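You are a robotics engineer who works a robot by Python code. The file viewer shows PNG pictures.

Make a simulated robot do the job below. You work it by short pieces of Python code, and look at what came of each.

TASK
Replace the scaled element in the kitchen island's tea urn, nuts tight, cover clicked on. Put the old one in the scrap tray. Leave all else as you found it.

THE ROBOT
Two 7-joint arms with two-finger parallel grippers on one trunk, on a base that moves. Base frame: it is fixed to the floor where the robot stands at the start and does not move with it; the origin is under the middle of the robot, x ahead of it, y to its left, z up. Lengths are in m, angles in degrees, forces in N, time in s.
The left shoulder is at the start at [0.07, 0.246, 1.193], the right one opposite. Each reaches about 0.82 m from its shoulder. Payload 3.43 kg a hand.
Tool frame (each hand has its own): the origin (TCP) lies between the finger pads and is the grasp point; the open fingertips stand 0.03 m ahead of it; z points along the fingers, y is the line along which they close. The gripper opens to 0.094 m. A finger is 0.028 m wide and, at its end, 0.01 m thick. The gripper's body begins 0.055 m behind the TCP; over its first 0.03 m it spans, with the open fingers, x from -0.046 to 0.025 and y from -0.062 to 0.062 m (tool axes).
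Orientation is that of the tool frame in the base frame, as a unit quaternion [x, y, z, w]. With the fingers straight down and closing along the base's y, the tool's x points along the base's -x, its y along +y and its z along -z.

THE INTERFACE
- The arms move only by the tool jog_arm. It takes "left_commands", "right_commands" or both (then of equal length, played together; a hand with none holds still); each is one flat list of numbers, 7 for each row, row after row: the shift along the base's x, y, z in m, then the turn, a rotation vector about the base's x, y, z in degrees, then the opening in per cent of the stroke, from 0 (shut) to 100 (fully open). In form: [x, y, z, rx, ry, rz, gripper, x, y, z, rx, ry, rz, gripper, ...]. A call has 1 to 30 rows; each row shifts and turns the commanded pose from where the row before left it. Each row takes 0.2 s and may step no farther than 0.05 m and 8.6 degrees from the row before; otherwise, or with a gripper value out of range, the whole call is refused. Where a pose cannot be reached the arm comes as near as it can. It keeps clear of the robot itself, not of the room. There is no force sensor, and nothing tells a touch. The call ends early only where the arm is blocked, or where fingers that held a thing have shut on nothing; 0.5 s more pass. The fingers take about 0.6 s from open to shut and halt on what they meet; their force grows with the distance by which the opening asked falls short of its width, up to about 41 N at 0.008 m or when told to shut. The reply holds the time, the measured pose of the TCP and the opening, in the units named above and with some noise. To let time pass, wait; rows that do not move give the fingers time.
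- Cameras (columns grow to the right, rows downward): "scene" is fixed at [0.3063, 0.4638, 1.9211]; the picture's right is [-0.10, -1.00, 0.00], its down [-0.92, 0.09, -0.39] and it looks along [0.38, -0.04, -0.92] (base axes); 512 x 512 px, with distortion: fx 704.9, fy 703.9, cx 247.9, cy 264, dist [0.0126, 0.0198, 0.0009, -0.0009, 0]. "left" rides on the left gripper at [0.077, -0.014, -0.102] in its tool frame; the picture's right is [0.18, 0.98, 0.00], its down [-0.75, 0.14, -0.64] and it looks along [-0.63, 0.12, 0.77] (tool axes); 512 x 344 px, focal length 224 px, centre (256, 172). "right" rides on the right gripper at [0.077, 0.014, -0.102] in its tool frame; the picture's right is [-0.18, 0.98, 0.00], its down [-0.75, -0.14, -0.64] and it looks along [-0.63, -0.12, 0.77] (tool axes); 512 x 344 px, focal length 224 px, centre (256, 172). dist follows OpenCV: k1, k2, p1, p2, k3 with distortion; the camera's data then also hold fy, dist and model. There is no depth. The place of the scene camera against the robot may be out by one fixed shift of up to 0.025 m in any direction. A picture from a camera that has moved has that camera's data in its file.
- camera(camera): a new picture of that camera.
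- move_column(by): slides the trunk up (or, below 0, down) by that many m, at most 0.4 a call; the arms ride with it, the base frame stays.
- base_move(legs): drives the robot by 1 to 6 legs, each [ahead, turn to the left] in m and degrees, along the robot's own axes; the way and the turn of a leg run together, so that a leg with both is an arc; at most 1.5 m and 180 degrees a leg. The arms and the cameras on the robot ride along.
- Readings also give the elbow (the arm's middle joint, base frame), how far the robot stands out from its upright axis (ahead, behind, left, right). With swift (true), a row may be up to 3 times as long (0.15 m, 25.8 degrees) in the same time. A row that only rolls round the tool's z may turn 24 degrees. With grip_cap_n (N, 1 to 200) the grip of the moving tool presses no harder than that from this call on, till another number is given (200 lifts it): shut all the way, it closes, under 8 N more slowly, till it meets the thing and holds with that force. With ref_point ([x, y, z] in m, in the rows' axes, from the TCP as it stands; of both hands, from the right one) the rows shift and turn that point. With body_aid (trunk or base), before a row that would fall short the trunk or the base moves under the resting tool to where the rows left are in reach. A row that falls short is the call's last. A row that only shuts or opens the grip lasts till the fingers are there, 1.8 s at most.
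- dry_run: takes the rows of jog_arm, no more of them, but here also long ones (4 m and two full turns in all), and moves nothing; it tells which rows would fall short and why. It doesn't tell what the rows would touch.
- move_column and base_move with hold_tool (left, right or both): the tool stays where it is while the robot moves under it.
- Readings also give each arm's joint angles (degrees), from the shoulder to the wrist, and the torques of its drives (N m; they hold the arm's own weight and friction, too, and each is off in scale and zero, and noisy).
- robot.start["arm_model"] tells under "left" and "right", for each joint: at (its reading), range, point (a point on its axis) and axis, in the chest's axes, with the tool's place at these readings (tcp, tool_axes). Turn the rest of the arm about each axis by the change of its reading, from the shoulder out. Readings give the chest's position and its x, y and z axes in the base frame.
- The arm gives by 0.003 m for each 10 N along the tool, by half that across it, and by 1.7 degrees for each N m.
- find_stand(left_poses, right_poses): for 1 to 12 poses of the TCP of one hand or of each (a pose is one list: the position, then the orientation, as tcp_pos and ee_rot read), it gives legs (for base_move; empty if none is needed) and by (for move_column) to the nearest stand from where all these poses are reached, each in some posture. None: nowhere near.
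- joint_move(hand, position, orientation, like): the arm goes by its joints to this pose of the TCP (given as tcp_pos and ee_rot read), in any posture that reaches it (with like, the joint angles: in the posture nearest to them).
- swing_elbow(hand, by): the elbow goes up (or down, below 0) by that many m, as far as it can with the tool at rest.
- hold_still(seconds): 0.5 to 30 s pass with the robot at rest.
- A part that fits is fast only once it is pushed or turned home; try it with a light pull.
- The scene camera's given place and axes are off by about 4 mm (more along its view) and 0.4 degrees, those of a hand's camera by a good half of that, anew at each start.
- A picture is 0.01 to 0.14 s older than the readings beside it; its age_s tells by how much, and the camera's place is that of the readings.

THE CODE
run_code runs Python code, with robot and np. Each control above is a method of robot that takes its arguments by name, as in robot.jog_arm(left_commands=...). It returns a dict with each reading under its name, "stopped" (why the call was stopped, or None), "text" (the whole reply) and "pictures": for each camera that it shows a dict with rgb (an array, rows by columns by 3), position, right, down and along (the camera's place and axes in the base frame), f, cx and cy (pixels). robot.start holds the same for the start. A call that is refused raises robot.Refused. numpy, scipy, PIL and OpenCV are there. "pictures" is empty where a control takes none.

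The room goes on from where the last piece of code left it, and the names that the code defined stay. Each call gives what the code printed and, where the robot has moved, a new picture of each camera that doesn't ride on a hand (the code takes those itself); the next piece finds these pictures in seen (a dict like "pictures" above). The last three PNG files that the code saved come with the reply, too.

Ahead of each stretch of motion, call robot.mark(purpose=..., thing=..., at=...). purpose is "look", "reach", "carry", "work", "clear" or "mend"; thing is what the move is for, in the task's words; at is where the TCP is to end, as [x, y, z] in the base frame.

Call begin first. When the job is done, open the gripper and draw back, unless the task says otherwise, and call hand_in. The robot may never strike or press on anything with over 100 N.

Request:
begin()

```text
The code runs in /workdir/runs/start0.
time: 0.0
left_tcp_pos: [0.4109, 0.4217, 1.1428]
left_ee_rot: [0.0, 1.0, 0.0, 0.0]
left_opening: 0.0939
left_joint angles: [165.0, -6.1, -33.9, 109.9, 35.3, -72.5, -19.2]
left_joint torques: [14.57, -4.28, -2.4, -8.89, -0.07, -0.02, -0.05]
left_elbow: [0.1698, 0.2295, 1.4674]
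right_tcp_pos: [0.3583, 0.0158, 1.2087]
right_ee_rot: [0.0, 1.0, 0.0, 0.0]
right_opening: 0.0939
right_joint angles: [169.6, 1.0, 47.3, 101.7, 16.1, -85.6, 74.3]
right_joint torques: [8.81, 6.38, 1.59, -8.08, 0.0, -0.04, 0.04]
right_elbow: [0.1413, -0.2284, 1.4778]
trunk travel left (down, up): [-0.773, 0.067]
robot x, y, heading: [0.0022, 0.0028, -0.3]
stands out: [0.464, 0.272, 0.483, 0.314]
chest position: [0.0001, -0.0, 1.1933]
chest axes: [[1.0, 0.0, -0.0001], [0.0, 1.0, -0.0001], [0.0001, 0.0001, 1.0]]
at 0 s; pictures: scene
```

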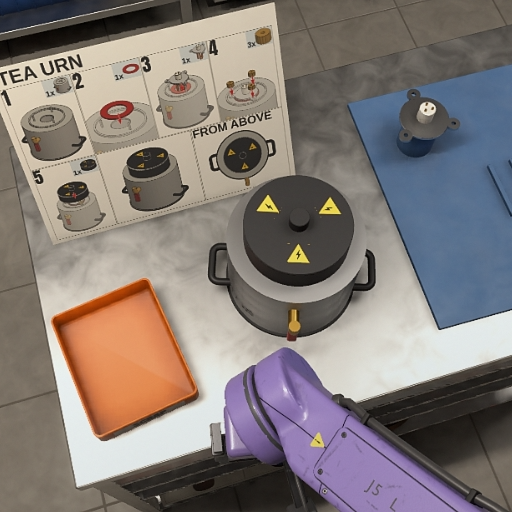

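```python
from PIL import Image
import cv2
print(robot.start.keys())
print(robot.start['text'])
print(robot.start['arm_model'])
def save(p,name,s=2):
    im=Image.fromarray(p['rgb']); im=im.resize((im.width*s,im.height*s),Image.LANCZOS); im.save(name)
P={}
for c in ['scene','left','right']:
    r=robot.camera(camera=c); p=r['pictures'][c]; P[c]=p
    print(c,{k:v for k,v in p.items() if k!='rgb'})
    save(p,c+'.png')
```

```text
dict_keys(['stopped', 'text', 'time', 'left_tcp_pos', 'left_ee_rot', 'left_opening', 'left_joint angles', 'left_joint torques', 'left_elbow', 'right_tcp_pos', 'right_ee_rot', 'right_opening', 'right_joint angles', 'right_joint torques', 'right_elbow', 'trunk travel left (down, up)', 'robot x, y, heading', 'stands out', 'chest position', 'chest axes', 'pictures', 'arm_model'])
time: 0.0
left_tcp_pos: [0.4109, 0.4217, 1.1428]
left_ee_rot: [0.0, 1.0, 0.0, 0.0]
left_opening: 0.0939
left_joint angles: [165.0, -6.1, -33.9, 109.9, 35.3, -72.5, -19.2]
left_joint torques: [14.57, -4.28, -2.4, -8.89, -0.07, -0.02, -0.05]
left_elbow: [0.1698, 0.2295, 1.4674]
right_tcp_pos: [0.3583, 0.0158, 1.2087]
right_ee_rot: [0.0, 1.0, 0.0, 0.0]
right_opening: 0.0939
right_joint angles: [169.6, 1.0, 47.3, 101.7, 16.1, -85.6, 74.3]
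right_joint torques: [8.81, 6.38, 1.59, -8.08, 0.0, -0.04, 0.04]
right_elbow: [0.1413, -0.2284, 1.4778]
trunk travel left (down, up): [-0.773, 0.067]
robot x, y, heading: [0.0022, 0.0028, -0.3]
stands out: [0.464, 0.272, 0.483, 0.314]
chest position: [0.0001, -0.0, 1.1933]
chest axes: [[1.0, 0.0, -0.0001], [0.0, 1.0, -0.0001], [0.0001, 0.0001, 1.0]]
{'left': {'at': [164.99, -6.09, -33.88, 109.87, 35.26, -72.51, -19.17], 'range': [[-66.0, 170.0], [-23.0, 147.0], [-147.0, 147.0], [2.0, 144.0], [-164.0, 164.0], [-164.0, 164.0], [-172.0, 172.0]], 'point': [[0.0699, 0.1769, 0.0001], [0.0699, 0.2461, 0.0001], [0.0922, 0.2369, 0.0835], [0.1686, 0.2318, 0.2735], [0.2569, 0.2941, 0.2479], [0.4119, 0.4209, 0.1399], [0.4119, 0.4209, 0.0849]], 'axis': [[0.0, -1.0, -0.0001], [-0.9659, 0.0, 0.2588], [-0.2573, 0.1061, -0.9605], [-0.5157, 0.8255, 0.2294], [-0.6811, -0.5574, 0.4748], [0.2838, -0.8182, 0.5], [-0.0007, -0.0005, 1.0]], 'slides': [False, False, False, False, False, False, False], 'tcp': [0.412, 0.421, -0.0501], 'tool_axes': [[-1.0, 0.0003, -0.0007], [0.0003, 1.0, 0.0005], [0.0007, 0.0005, -1.0]]}, 'right': {'at': [169.6, 0.97, 47.32, 101.74, 16.12, -85.58, 74.32], 'range': [[-66.0, 170.0], [-23.0, 147.0], [-147.0, 147.0], [2.0, 144.0], [-164.0, 164.0], [-164.0, 164.0], [-172.0, 172.0]], 'point': [[0.0699, -0.1772, 0.0001], [0.0699, -0.2464, 0.0], [0.0855, -0.2479, 0.0855], [0.142, -0.2296, 0.2815], [0.2174, -0.1482, 0.2765], [0.358, 0.0162, 0.2065], [0.3581, 0.0162, 0.1515]], 'axis': [[0.0, -1.0, -0.0001], [0.9836, 0.0, -0.1804], [0.1804, -0.0171, 0.9834], [-0.721, 0.6778, 0.144], [0.6183, 0.7231, -0.3078], [0.8338, -0.2341, -0.4999], [0.0003, 0.0, -1.0]], 'slides': [False, False, False, False, False, False, False], 'tcp': [0.3581, 0.0162, 0.0165], 'tool_axes': [[-1.0, 0.0001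, -0.0003], [0.0001, 1.0, 0.0], [0.0003, 0.0, -1.0]]}}
scene {'position': array([0.3063, 0.4638, 1.9211]), 'right': array([-0.0962, -0.9954,  0.    ]), 'down': array([-0.9181,  0.0887, -0.3863]), 'along': array([ 0.3845, -0.0372, -0.9224]), 'f': 704.9, 'cx': 247.9, 'cy': 264.0, 'fy': 703.9, 'dist': array([ 0.0126,  0.0198,  0.0009, -0.0009,  0.    ]), 'model': 'radial', 'age_s': 0.037}
left {'position': array([0.3355, 0.4068, 1.2437]), 'right': array([-1.831e-01,  9.831e-01,  6.000e-04]), 'down': array([0.7535, 0.14  , 0.6423]), 'along': array([ 0.6314,  0.118 , -0.7665]), 'f': 224.0, 'cx': 256.0, 'cy': 172.0, 'age_s': 0.044}
right {'position': array([0.282 , 0.0313, 1.3127]), 'right': array([ 1.831e-01,  9.831e-01, -8.000e-04]), 'down': array([ 0.7536, -0.1399,  0.6423]), 'along': array([ 0.6313, -0.1183, -0.7665]), 'f': 224.0, 'cx': 256.0, 'cy': 172.0, 'age_s': 0.044}
at 0 s; pictures: scene.png, left.png, right.png
```

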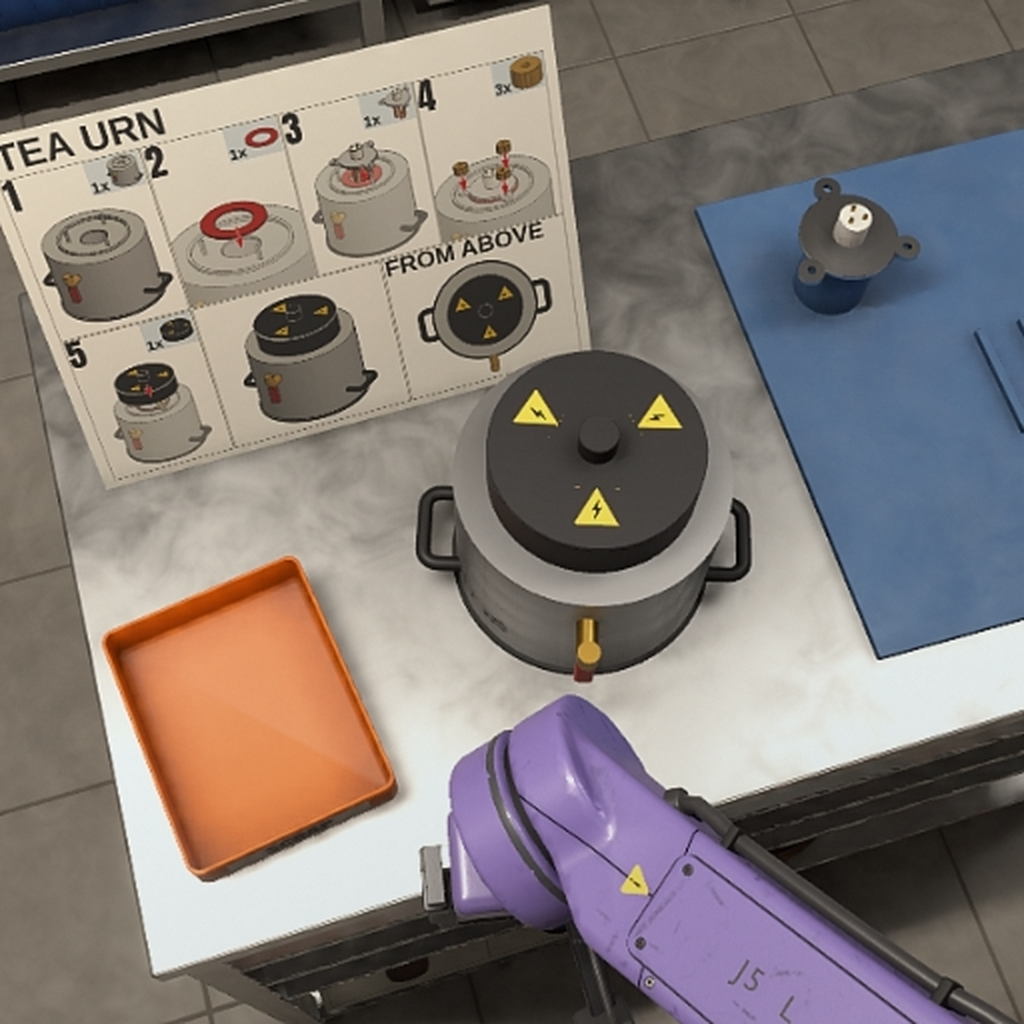

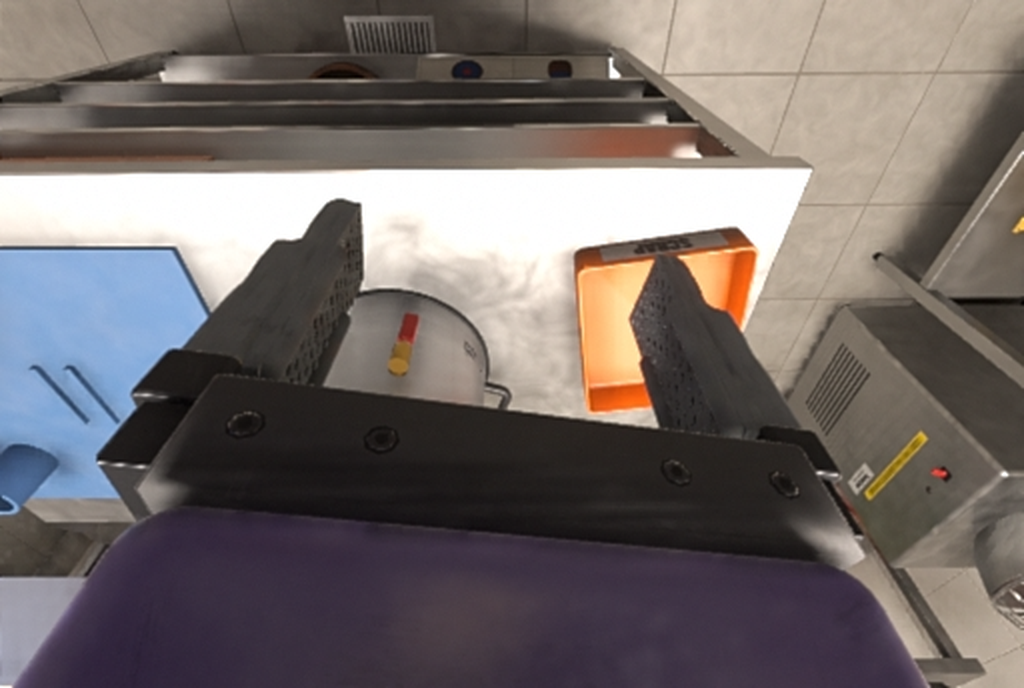

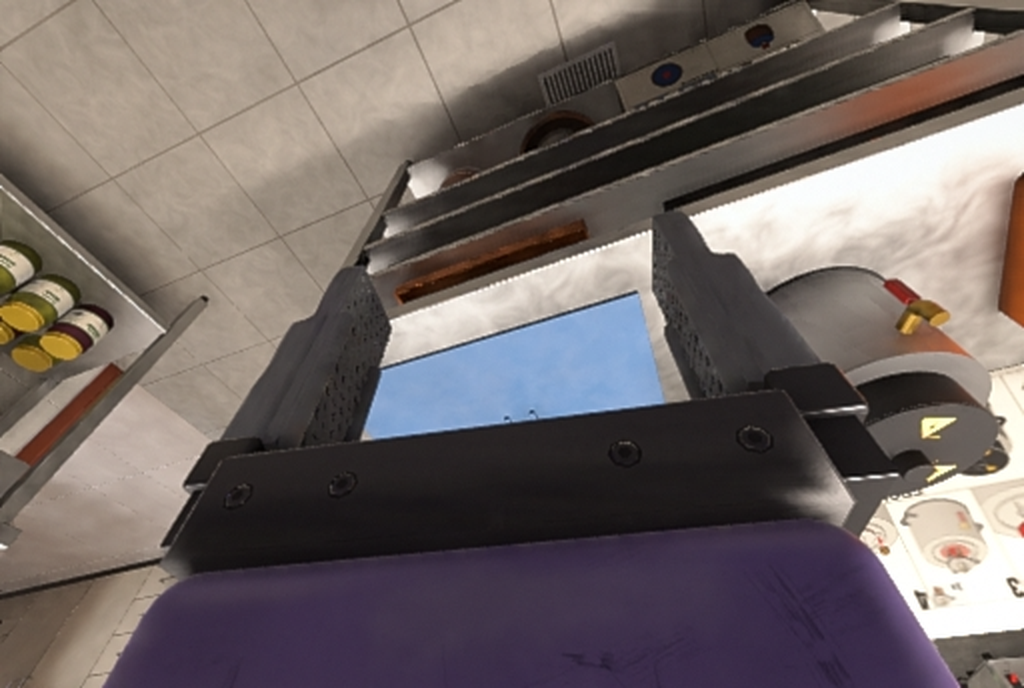

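```python
def grab(c,n=6):
    ps=[robot.camera(camera=c)['pictures'][c] for i in range(n)]
    p=dict(ps[-1]); p['rgb']=np.clip(np.mean([q['rgb'].astype(float) for q in ps],0)+.5,0,255).astype(np.uint8)
    for k in ['position','right','down','along']: p[k]=np.mean([q[k] for q in ps],0)
    return p
def crop(p,box,name,s=4,gam=1):
    a=p['rgb']
    if gam!=1: a=(255*(a/255.)**gam).astype(np.uint8)
    im=Image.fromarray(a).crop(box); im=im.resize((im.width*s,im.height*s),Image.BICUBIC); im.save(name)
S0=grab('scene',10); L0=grab('left'); R0=grab('right')
crop(S0,(0,0,300,250),'a.png',5)
crop(S0,(380,70,512,230),'b.png',7,.7)
crop(S0,(195,160,390,355),'c.png',6,.7)
print(robot.camera(camera='left')['time'] if 'time' in robot.camera(camera='left') else robot.camera(camera='left')['text'])
```

```text
taken
at 0 s; pictures: a.png, b.png, c.png
```

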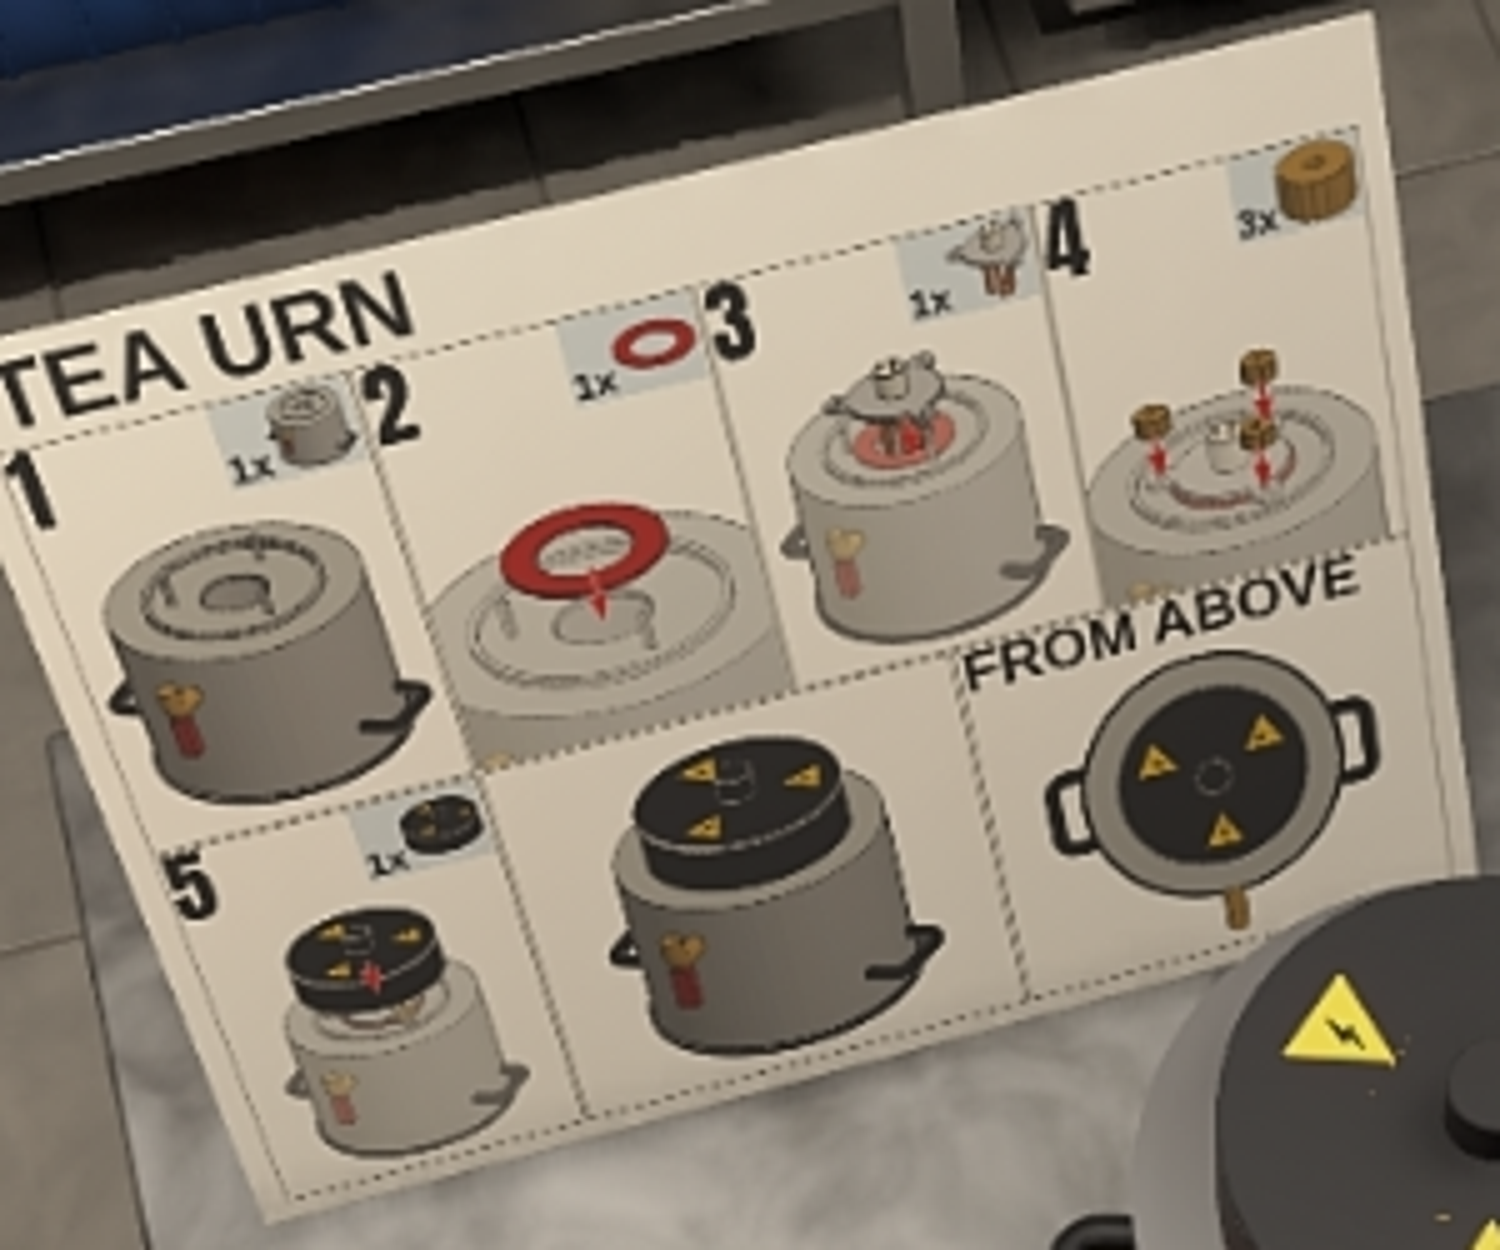

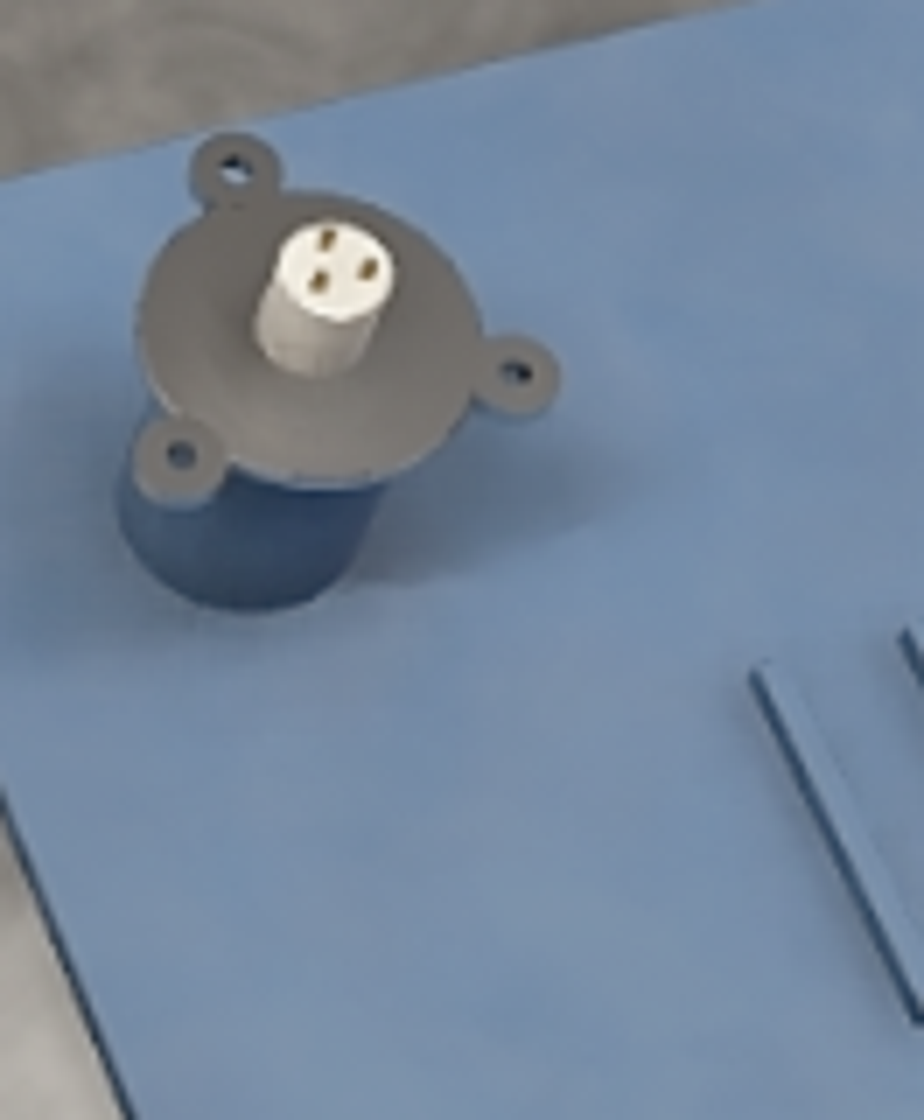

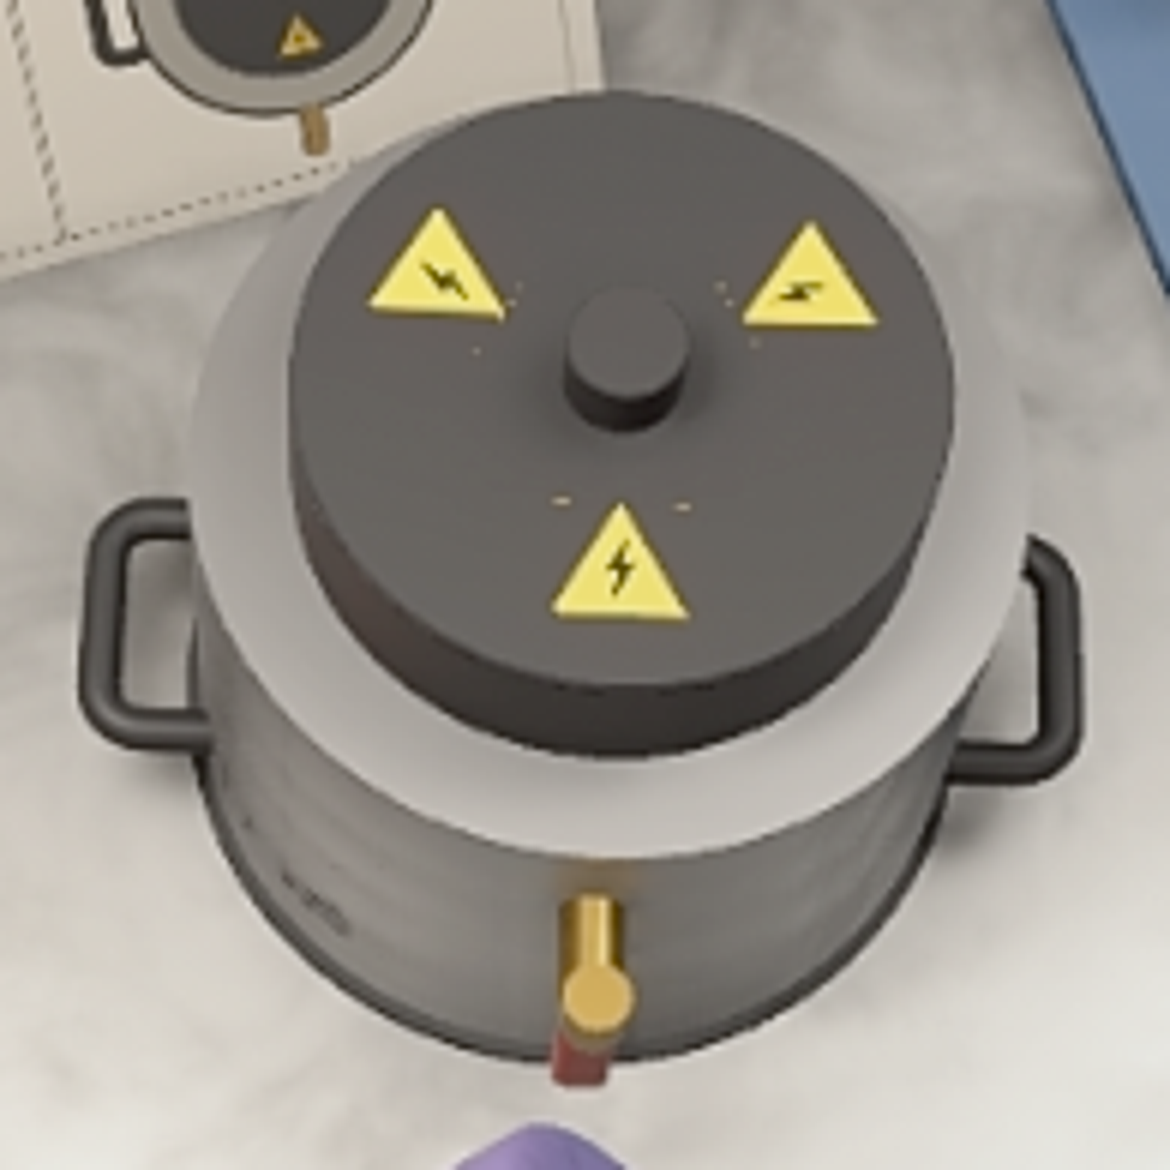

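```python
from scipy.spatial.transform import Rotation as Rot
from scipy.optimize import least_squares
np.set_printoptions(precision=4,suppress=True,linewidth=160)
def Kd(p):
    return np.array([[p['f'],0,p['cx']],[0,p.get('fy',p['f']),p['cy']],[0,0,1.]]), np.array(p.get('dist',np.zeros(5)),float)
def Rm(p):
    M=np.array([p['right'],p['down'],p['along']]).T
    u,s,vt=np.linalg.svd(M); return u@vt
def ray(p,uv):
    K,d=Kd(p); x=cv2.undistortPoints(np.array([[uv]],float),K,d)[0,0]
    v=Rm(p)@np.array([x[0],x[1],1]); return np.array(p['position'],float),v/np.linalg.norm(v)
def onz(p,uv,z):
    o,v=ray(p,uv); return o+v*(z-o[2])/v[2]
def proj(p,X):
    X=np.atleast_2d(np.array(X,float)); K,d=Kd(p); Y=(X-p['position'])@Rm(p)
    return cv2.projectPoints(Y,np.zeros(3),np.zeros(3),K,d)[0][:,0]
def tri(*obs):
    A=np.zeros((3,3));b=np.zeros(3);rs=[ray(p,uv) for p,uv in obs]
    for o,v in rs:
        M=np.eye(3)-np.outer(v,v);A+=M;b+=M@o
    X=np.linalg.solve(A,b)
    return X,[round(float(np.linalg.norm(np.cross(X-o,v))),4) for o,v in rs]
print('table corner',tri((S0,(77,487.5)),(L0,(406,84))))
print('mat corner',tri((S0,(439.5,328.5)),(L0,(87.5,124)),(R0,(319,146.5))))
print('tap',tri((S0,(294.7,326.3)),(L0,(199,183.5)),(R0,(470,159))))
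crop(L0,(0,100,260,290),'a.png',5)
crop(R0,(350,100,512,344),'b.png',5)
```

```text
table corner (array([0.4275, 0.7088, 0.8168]), [0.0029, 0.0029])
mat corner (array([0.6077, 0.1261, 0.8507]), [0.006, 0.0081, 0.0024])
tap (array([0.5934, 0.3672, 0.9841]), [0.0048, 0.0058, 0.0021])
at 0 s; pictures: a.png, b.png
```

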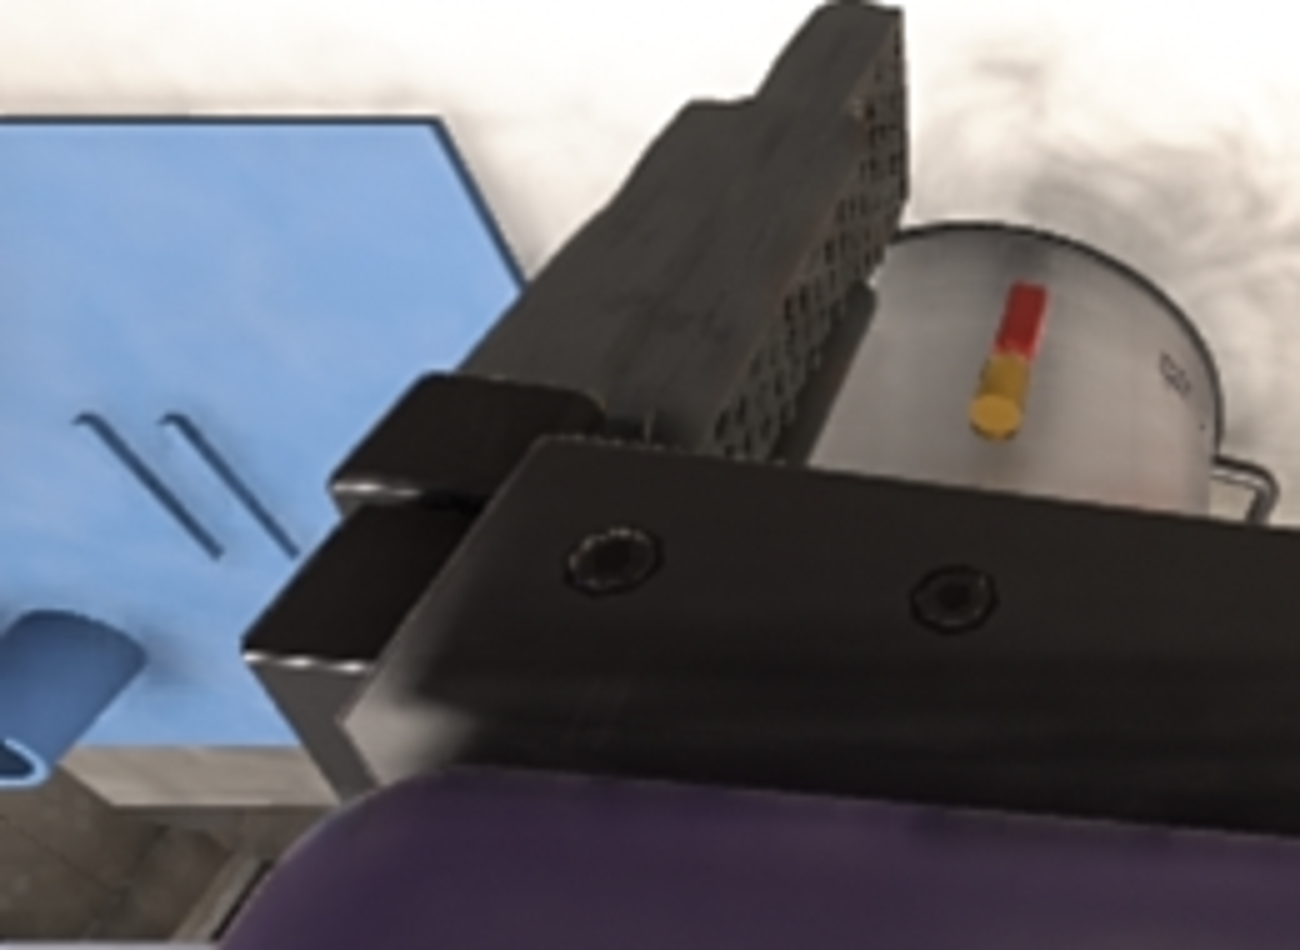

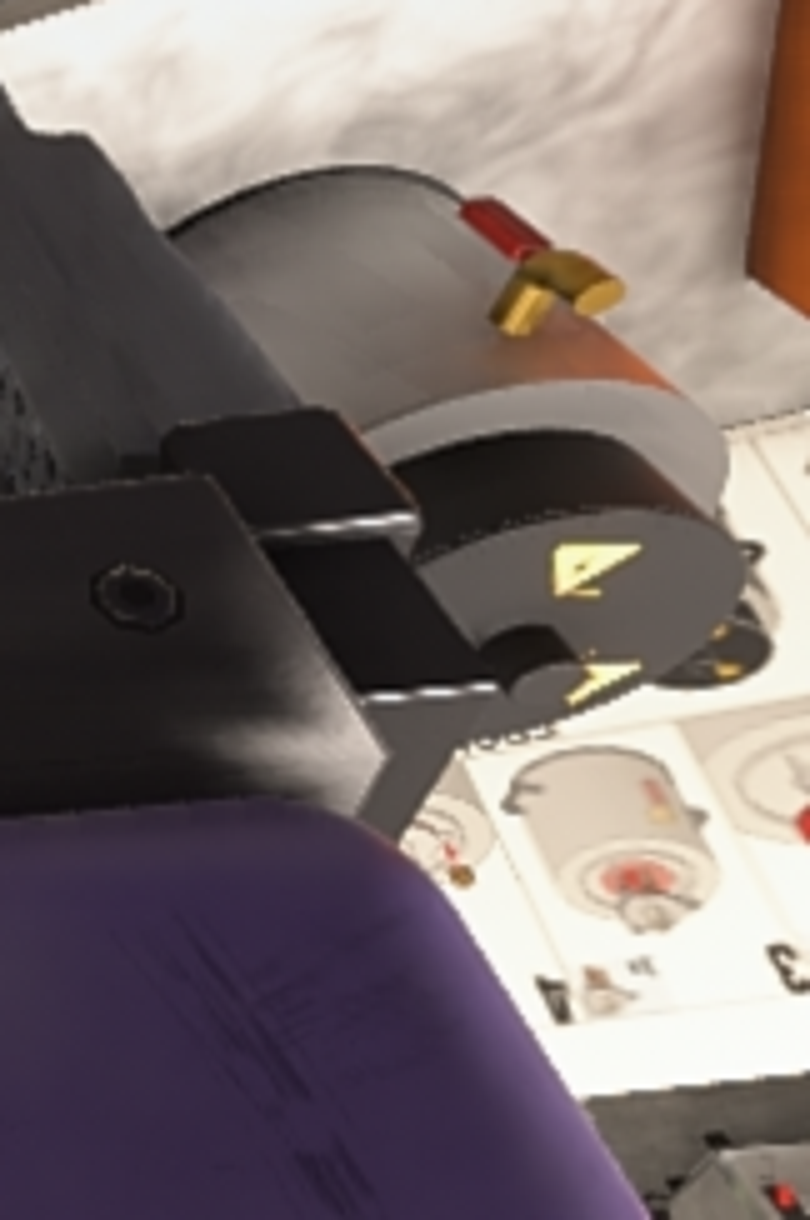

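```python
from PIL import ImageDraw
def gcrop(p,box,name=None,s=8,gam=1,step=10,pts=None,lines=None):
    a=p['rgb']
    if gam!=1: a=(255*(a/255.)**gam).astype(np.uint8)
    box=tuple(int(b) for b in box)
    im=Image.fromarray(a).crop(box); im=im.resize((im.width*s,im.height*s),Image.BICUBIC)
    d=ImageDraw.Draw(im)
    f=lambda u,v:((u-box[0]+.5)*s,(v-box[1]+.5)*s)
    for u in range((box[0]//step+1)*step,box[2],step):
        x=f(u,0)[0]; d.line([(x,0),(x,8)],fill=(0,255,0)); d.text((x+2,8),str(u),fill=(0,255,0))
        for v in range((box[1]//step+1)*step,box[3],step):
            y=f(0,v)[1]; d.rectangle([x-.5,y-.5,x+.5,y+.5],fill=(0,255,0))
    for v in range((box[1]//step+1)*step,box[3],step):
        y=f(0,v)[1]; d.line([(0,y),(8,y)],fill=(0,255,0)); d.text((10,y-4),str(v),fill=(0,255,0))
    if pts is not None:
        for u,v in pts:
            x,y=f(u,v); d.ellipse([x-1.2,y-1.2,x+1.2,y+1.2],fill=(255,0,255))
    if name: im.save(name)
    return im
def sheet(ims,name):
    W=sum(i.width for i in ims)+4*len(ims);H=max(i.height for i in ims)
    o=Image.new('RGB',(W,H));x=0
    for i in ims:o.paste(i,(x,0));x+=i.width+4
    o.save(name)
sheet([gcrop(S0,(470,150,512,230),s=10),gcrop(L0,(5,170,70,220),s=10),gcrop(R0,(240,195,280,220),s=10)],'a.png')
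sheet([gcrop(S0,(420,310,460,345),s=10),gcrop(L0,(70,110,105,145),s=10),gcrop(R0,(300,130,335,165),s=10),gcrop(S0,(60,470,95,505),s=10),gcrop(L0,(390,70,420,100),s=10)],'b.png')
sheet([gcrop(S0,(275,200,325,350),s=8,gam=.7),gcrop(R0,(435,130,505,250),s=10,gam=.7),gcrop(L0,(185,150,220,195),s=10)],'c.png')
```

```text
at 0 s; pictures: a.png, b.png, c.png
```

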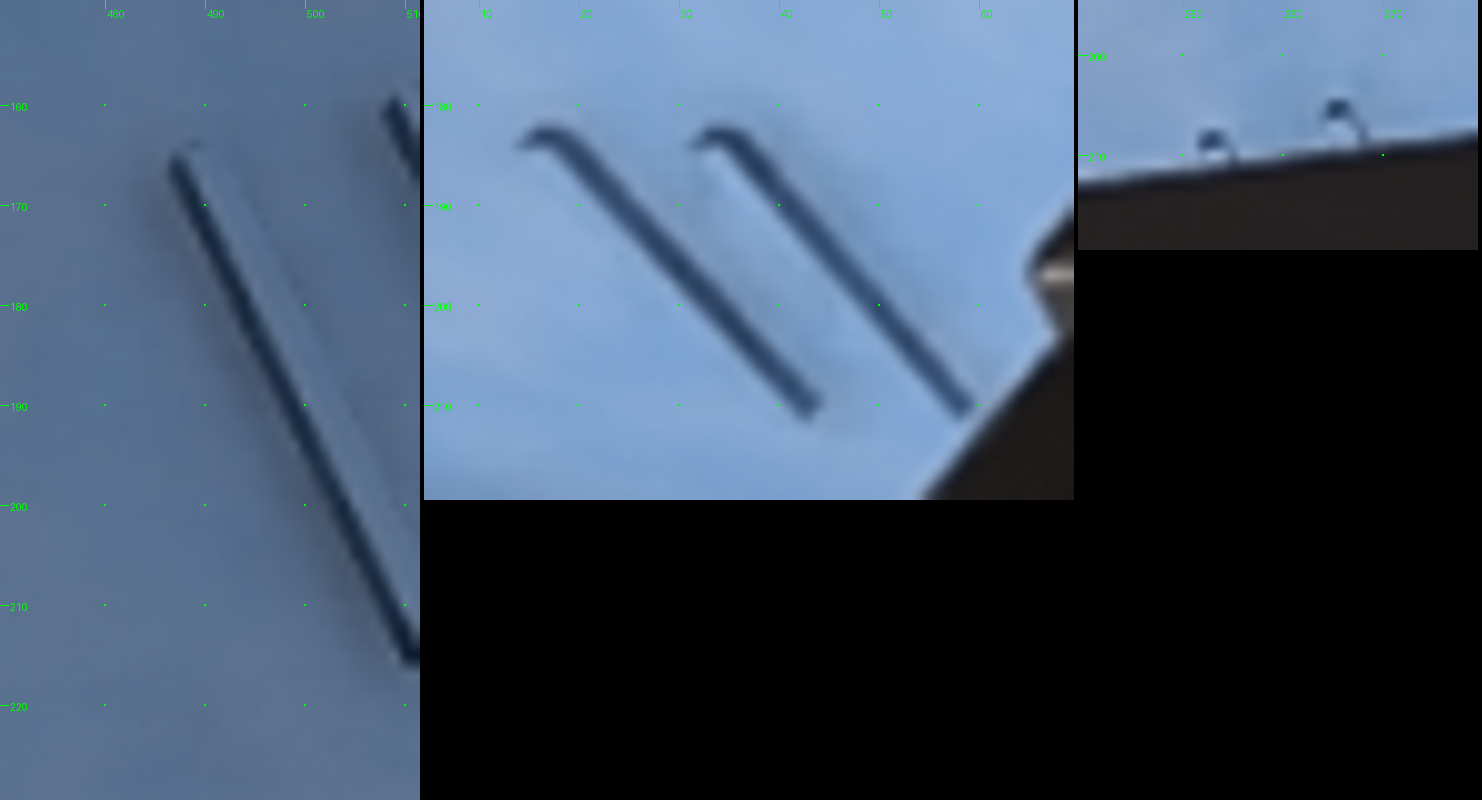

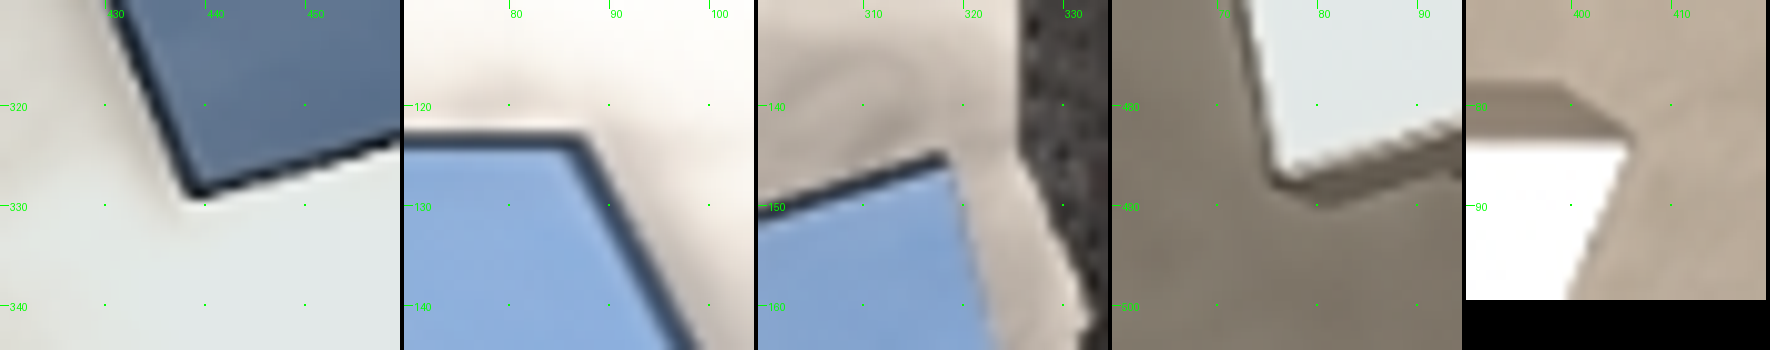

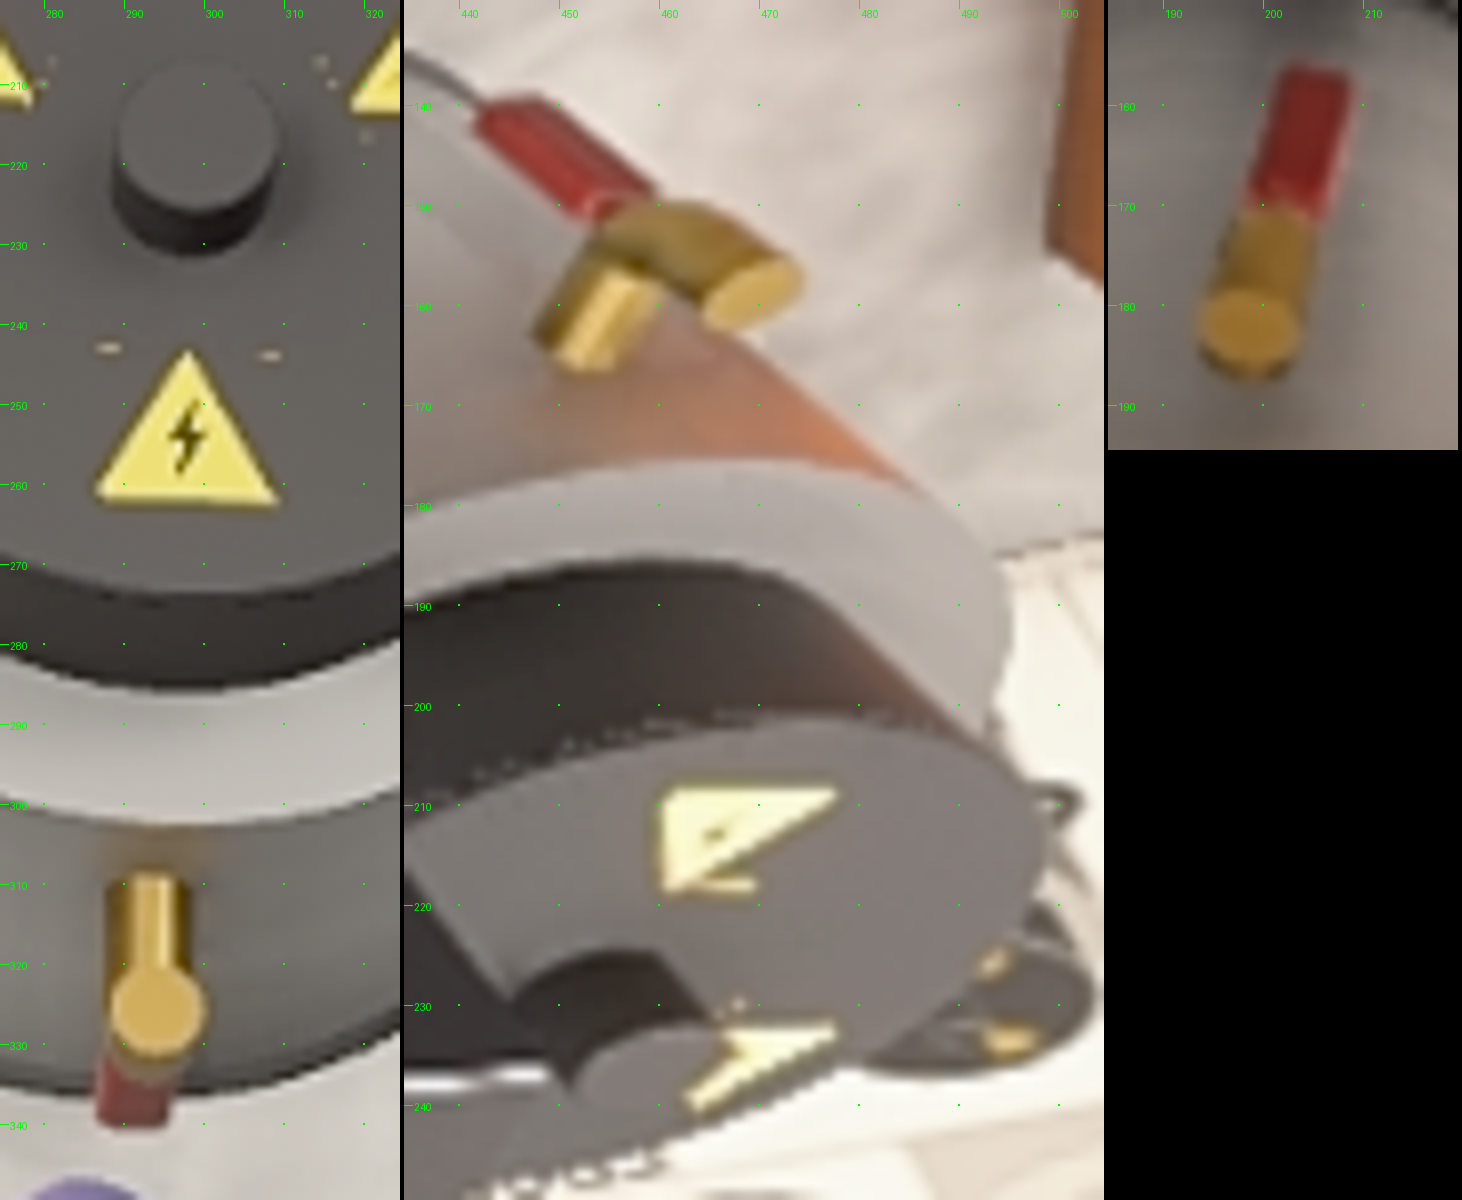

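```python
obs={'matc':[(S0,(439.3,327.6)),(L0,(85.8,124.4)),(R0,(318.3,146.2))],
 'tabc':[(S0,(76.3,487.2)),(L0,(405.8,83.6))],
 'tap':[(S0,(294.2,325.6)),(L0,(198.7,182.1)),(R0,(469.4,159))],
 'rib1n':[(S0,(511.3,214.5)),(L0,(34.3,183.9)),(R0,(266.8,206.2))],
 'rib1f':[(S0,(488,164.5)),(L0,(58,211.5))],
 'rib2f':[(S0,(509.3,158.7)),(L0,(42.5,211.5))],
 'rib2n':[(L0,(17.2,183.8)),(R0,(254.3,209.3))],
 't1':[(S0,(286,262)),(R0,(478.5,208.3))],
 't2':[(S0,(309.7,262.8)),(R0,(460.3,208.2))],
 't3':[(S0,(298,243)),(R0,(460.5,219))],
 'knob':[(S0,(299.3,216.5)),(R0,(460.2,236.8))],
}
def adj(p,dt,dr):
    q=dict(p);R=Rot.from_rotvec(dr).as_matrix()@Rm(p);q['position']=np.array(p['position'])+dt
    q['right'],q['down'],q['along']=R.T;return q
names=list(obs)
X0=np.array([tri(*obs[n])[0] for n in names])
def res(x):
    cams={id(S0):adj(S0,x[0:3],x[3:6]),id(L0):adj(L0,x[6:9],x[9:12]),id(R0):adj(R0,x[12:15],x[15:18])}
    X=x[18:].reshape(-1,3);r=[]
    for n,Xi in zip(names,X):
        for p,uv in obs[n]: r+=list((proj(cams[id(p)],Xi)[0]-uv)/.5)
    r+=list(x[0:3]/.012)+list(x[3:6]/.005)+list(x[6:9]/.002)+list(x[9:12]/.004)+list(x[12:15]/.002)+list(x[15:18]/.004)
    D=dict(zip(names,X))
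    r+=[(D['matc'][2]-D['tabc'][2]-.004)/.001]+[(D[a][2]-D[b][2])/.0005 for a,b in [('t1','t2'),('t1','t3'),('rib1n','rib1f'),('rib1n','rib2f'),('rib1n','rib2n')]]+[(D['rib1n'][2]-D['matc'][2]-.006)/.002]
    return np.array(r)
s=least_squares(res,np.r_[np.zeros(18),X0.ravel()]);print(s.x[:18].reshape(3,6),s.cost)
for n,X in zip(names,s.x[18:].reshape(-1,3)):print(n,X)
SC=adj(S0,s.x[:3],s.x[3:6]);LC=adj(L0,s.x[6:9],s.x[9:12]);RC=adj(R0,s.x[12:15],s.x[15:18])
zt=s.x[18:].reshape(-1,3)[1,2]
for n,uv,z in [('tray',(52,319),zt+.03),('tray',(147,278),zt+.03),('tray',(199,395),zt+.03),('tray',(99,438),zt+.03),('matfar',(348,104),zt),('cupbase',(415,141),zt),('edge',(511,355),zt),('sheetL',(54,244),zt),('sheetR',(296,175),zt)]:print(n,onz(SC,uv,z))
print('cup2',onz(LC,(12,230),zt),'tab right far',onz(LC,(13,249),zt))
print('R',onz(RC,(200,160),zt),onz(RC,(190,184),zt),onz(RC,(205,80),0), onz(LC,(305,23),0),onz(LC,(85,26),0))
```

```text
[[-0.0057 -0.0044 -0.0099 -0.0038  0.0011 -0.0004]
 [ 0.0013  0.0005  0.0011  0.0042 -0.002   0.0038]
 [-0.0011 -0.0004 -0.0008 -0.0001  0.0045 -0.002 ]] 6.345385989057261
matc [0.6041 0.1238 0.852 ]
tabc [0.4193 0.6912 0.8478]
tap [0.588  0.3642 0.9854]
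rib1n [ 0.7852 -0.0326  0.8601]
rib1f [ 0.883  -0.0157  0.8601]
rib2f [ 0.8907 -0.0551  0.8602]
rib2n [ 0.7927 -0.0719  0.8602]
t1 [0.6606 0.3698 1.0402]
t2 [0.6561 0.3382 1.0401]
t3 [0.6872 0.3499 1.0402]
knob [0.7165 0.3462 1.0606]
tray [0.6675 0.7216 0.8778]
tray [0.7213 0.574  0.8778]
tray [0.5285 0.5055 0.8778]
tray [0.4805 0.6526 0.8778]
matfar [1.0378 0.2019 0.8478]
cupbase [0.9491 0.0959 0.8478]
edge [0.5515 0.0208 0.8478]
sheetL [0.8086 0.7273 0.8478]
sheetR [0.9007 0.3135 0.8478]
cup2 [ 1.0158 -0.1924  0.8478] tab right far [ 1.1292 -0.2404  0.8478]
R [ 0.5934 -0.1758  0.8478] [ 0.6686 -0.2324  0.8478] [ 0.6306 -0.332   0.    ] [0.4323 0.6635 0.    ] [ 0.6355 -0.3446 -0.    ]
at 0 s; pictures: none, as the robot has not moved
```

```python
def circ(c,r,z,n=48):
    a=np.linspace(0,2*np.pi,n,endpoint=False);return np.c_[c[0]+r*np.cos(a),c[1]+r*np.sin(a),np.full(n,z)]
f=lambda x,y:(380+x/7-.5,70+y/7-.5)
for z in [.91,.92,.93]:
    H=np.array([onz(SC,f(*q),z) for q in [(235,167),(515,373),(180,455)]]);c=H.mean(0)
    print(z,c,np.linalg.norm(H-c,axis=1),np.degrees(np.arctan2(*(H-c)[:,1::-1].T)))
for z in [.94,.95,.96]:print(onz(SC,f(335,270),z))
print('cup base',onz(SC,f(247,500),.853))
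def Q(yaw): return list((Rot.from_euler('z',yaw,degrees=True)*Rot.from_quat([0,1,0,0])).as_quat())
poses=[[.7165,.346,1.07]+Q(0),[.95,.096,.96]+Q(0),[.95,.096,1.10]+Q(0),[.6,.6,.95]+Q(0),[.7,.05,.885]+Q(0)]
print(robot.find_stand(left_poses=poses)['text'])
print(robot.find_stand(right_poses=poses)['text'])
U=(.7165,.3462)
pts=np.vstack([proj(SC,circ(U,r,z)) for r,z in [(.0135,1.0606),(.074,1.04),(.074,1.0),(.098,1.0),(.1,.85)]])
gcrop(S0,(195,160,390,355),'a.png',6,.7,step=50,pts=pts)
```

```text
0.91 [0.9571 0.0935 0.91  ] [0.0494 0.0496 0.0493] [  10.6342 -109.6726  130.3353]
0.92 [0.9506 0.0971 0.92  ] [0.049  0.0491 0.0488] [  10.6342 -109.6726  130.3353]
0.93 [0.944  0.1008 0.93  ] [0.0485 0.0486 0.0483] [  10.6342 -109.6726  130.3353]
[0.9535 0.0953 0.94  ]
[0.9468 0.0991 0.95  ]
[0.9401 0.1028 0.96  ]
cup base [0.9461 0.098  0.853 ]
legs: [[0.0, 18.4], [0.2372, 0.0], [0.0, -78.4]]
by: 0.0
legs: [[0.0, 45.0], [0.3182, 0.0], [0.0, 15.0]]
by: 0.0
at 0 s; pictures: scene, a.png
```

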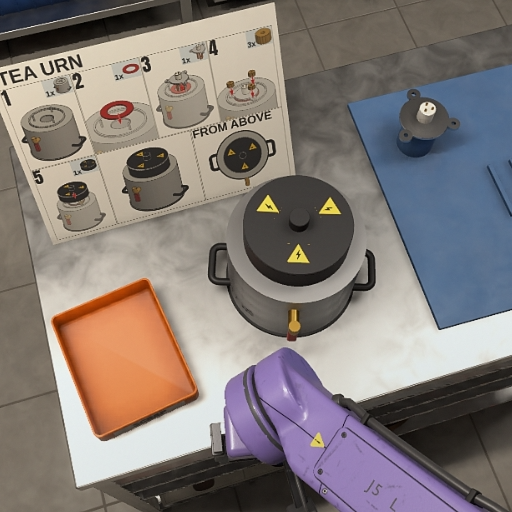

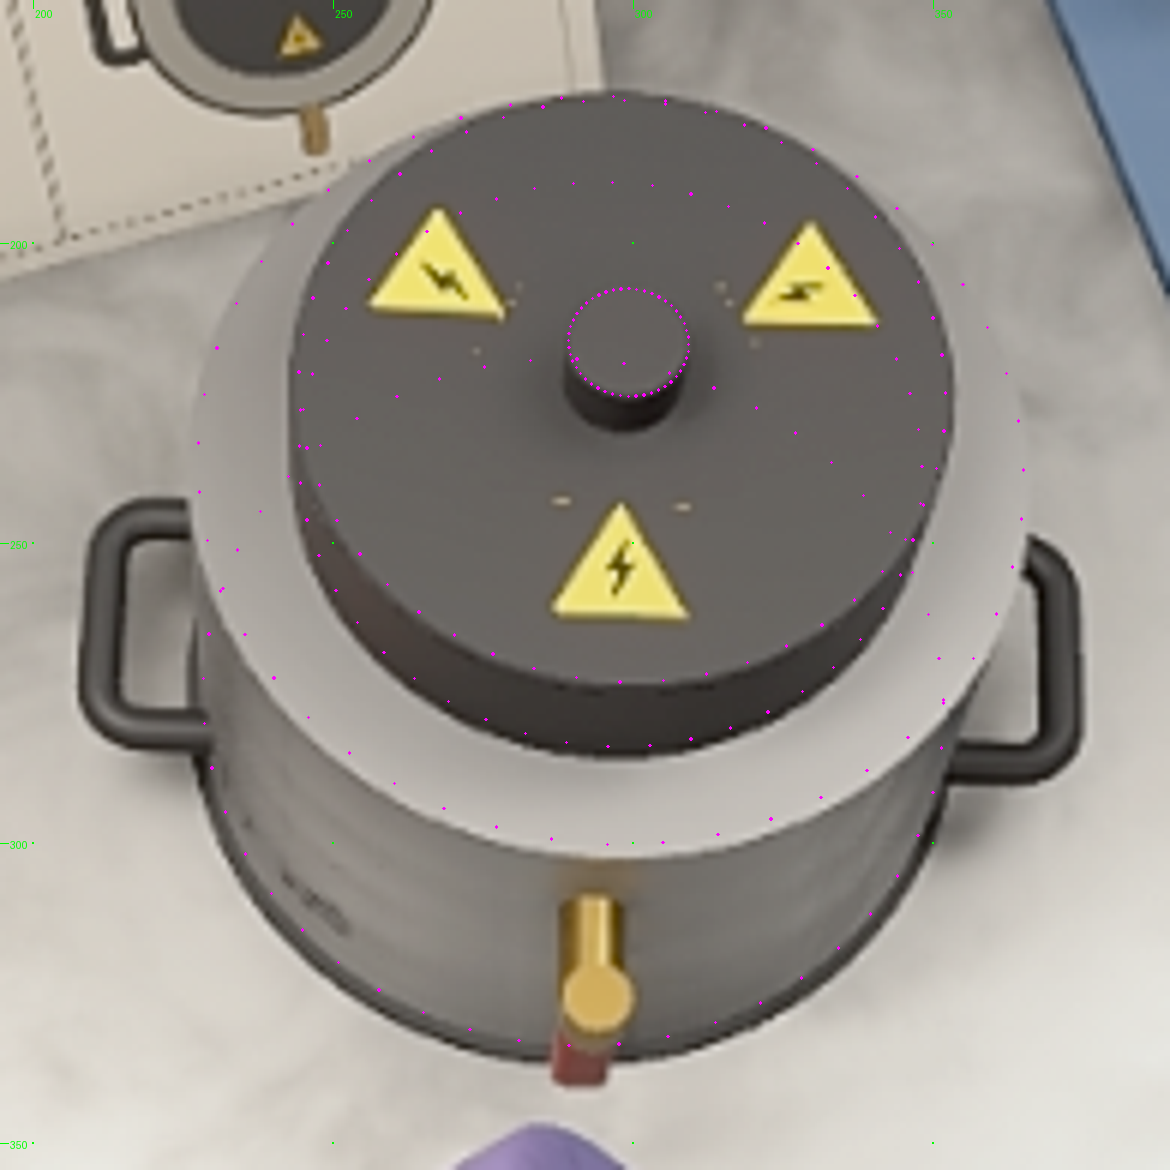

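```python
AM=robot.start['arm_model']['left']
AT=np.array(AM['at']);PT=np.array(AM['point']);AX=np.array(AM['axis']);AX/=np.linalg.norm(AX,axis=1)[:,None];RG=np.array(AM['range'])
def fk(q):
    R=np.eye(3);t=np.zeros(3);ps=[];axs=[]
    for i in range(7):
        ps.append(R@PT[i]+t);axs.append(R@AX[i])
        Ri=Rot.from_rotvec(AX[i]*np.radians(q[i]-AT[i])).as_matrix()
        t=t+R@(PT[i]-Ri@PT[i]);R=R@Ri
    return R@np.array(AM['tcp'])+t,R@np.array(AM['tool_axes']).T,np.array(ps),np.array(axs)
def ik(pos,yaw,base,q0):
    Rb=Rot.from_euler('z',base[2],degrees=True).as_matrix();o=np.array([base[0],base[1],1.1933])
    pt=Rb.T@(np.array(pos)-o);Rt=Rb.T@Rot.from_quat(Q(yaw)).as_matrix()
    def r(q):
        p,R,_,_=fk(q);return np.r_[(p-pt)*1000,Rot.from_matrix(R@Rt.T).as_rotvec()*300,(q-q0)*.003]
    s=least_squares(r,q0,bounds=(RG[:,0]+1,RG[:,1]-1));return s.x,np.linalg.norm(s.fun[:6]),Rb@fk(s.x)[2][3]+o
for base in [(0.149,-0.052,-40.3),(0.17,-0.05,-35.3)]:
    print(base)
    for n,p in dict(knob=(.7165,.346,1.075),up=(.7165,.346,1.16),nut=(.68,.32,1.035),new=(.946,.099,.96),newup=(.946,.099,1.06),tray=(.6,.6,.96),mat=(.68,.08,.885),cov=(.72,-.08,.93)).items():
        q,e,el=ik(p,0,base,AT);print(n,q.round(0),round(e,2),el)
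```

```text
(0.149, -0.052, -40.3)
knob [165.  23. -77. 101.  28. -63. -27.] 0.0 [0.5055 0.151  1.4389]
up [169.  16. -78.  96.  30. -78. -20.] 0.0 [0.4761 0.1372 1.4568]
nut [165.  20. -76. 113.  28. -52. -33.] 0.0 [0.5012 0.1389 1.4441]
new [116.  29. -34.  53.  43. -74.  11.] 0.0 [0.6381 0.0572 1.2774]
newup [127.  27. -38.  52.  42. -86.  17.] 0.0 [0.6203 0.0635 1.3237]
tray [ 169.   66. -116.   63.   60.  -73.  -63.] 0.0 [0.5436 0.2979 1.2856]
mat [140.  15. -33. 126.  42. -19. -26.] 0.0 [0.5697 0.0354 1.3891]
cov [135. -11. -23. 111.  53. -42.   4.] 0.0 [ 0.504  -0.0845  1.3771]
(0.17, -0.05, -35.3)
knob [164.  18. -70. 106.  29. -61. -27.] 0.0 [0.5061 0.1569 1.446 ]
up [169.  12. -72. 100.  29. -77. -18.] 0.0 [0.471  0.1469 1.4636]
nut [163.  16. -70. 118.  28. -50. -33.] 0.0 [0.5017 0.1459 1.4501]
new [116.  21. -32.  56.  44. -72.  11.] 0.0 [0.641  0.0626 1.2858]
newup [126.  19. -35.  56.  43. -84.  17.] 0.0 [0.6217 0.0689 1.332 ]
tray [ 169.   59. -105.   71.   46.  -65.  -62.] 0.0 [0.5346 0.3158 1.3166]
mat [139.  10. -26. 127.  44. -18. -24.] 0.0 [0.5719 0.0417 1.3907]
cov [136. -17. -18. 111.  55. -43.   7.] 0.0 [ 0.5013 -0.0748  1.3748]
at 0 s; pictures: none, as the robot has not moved
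```

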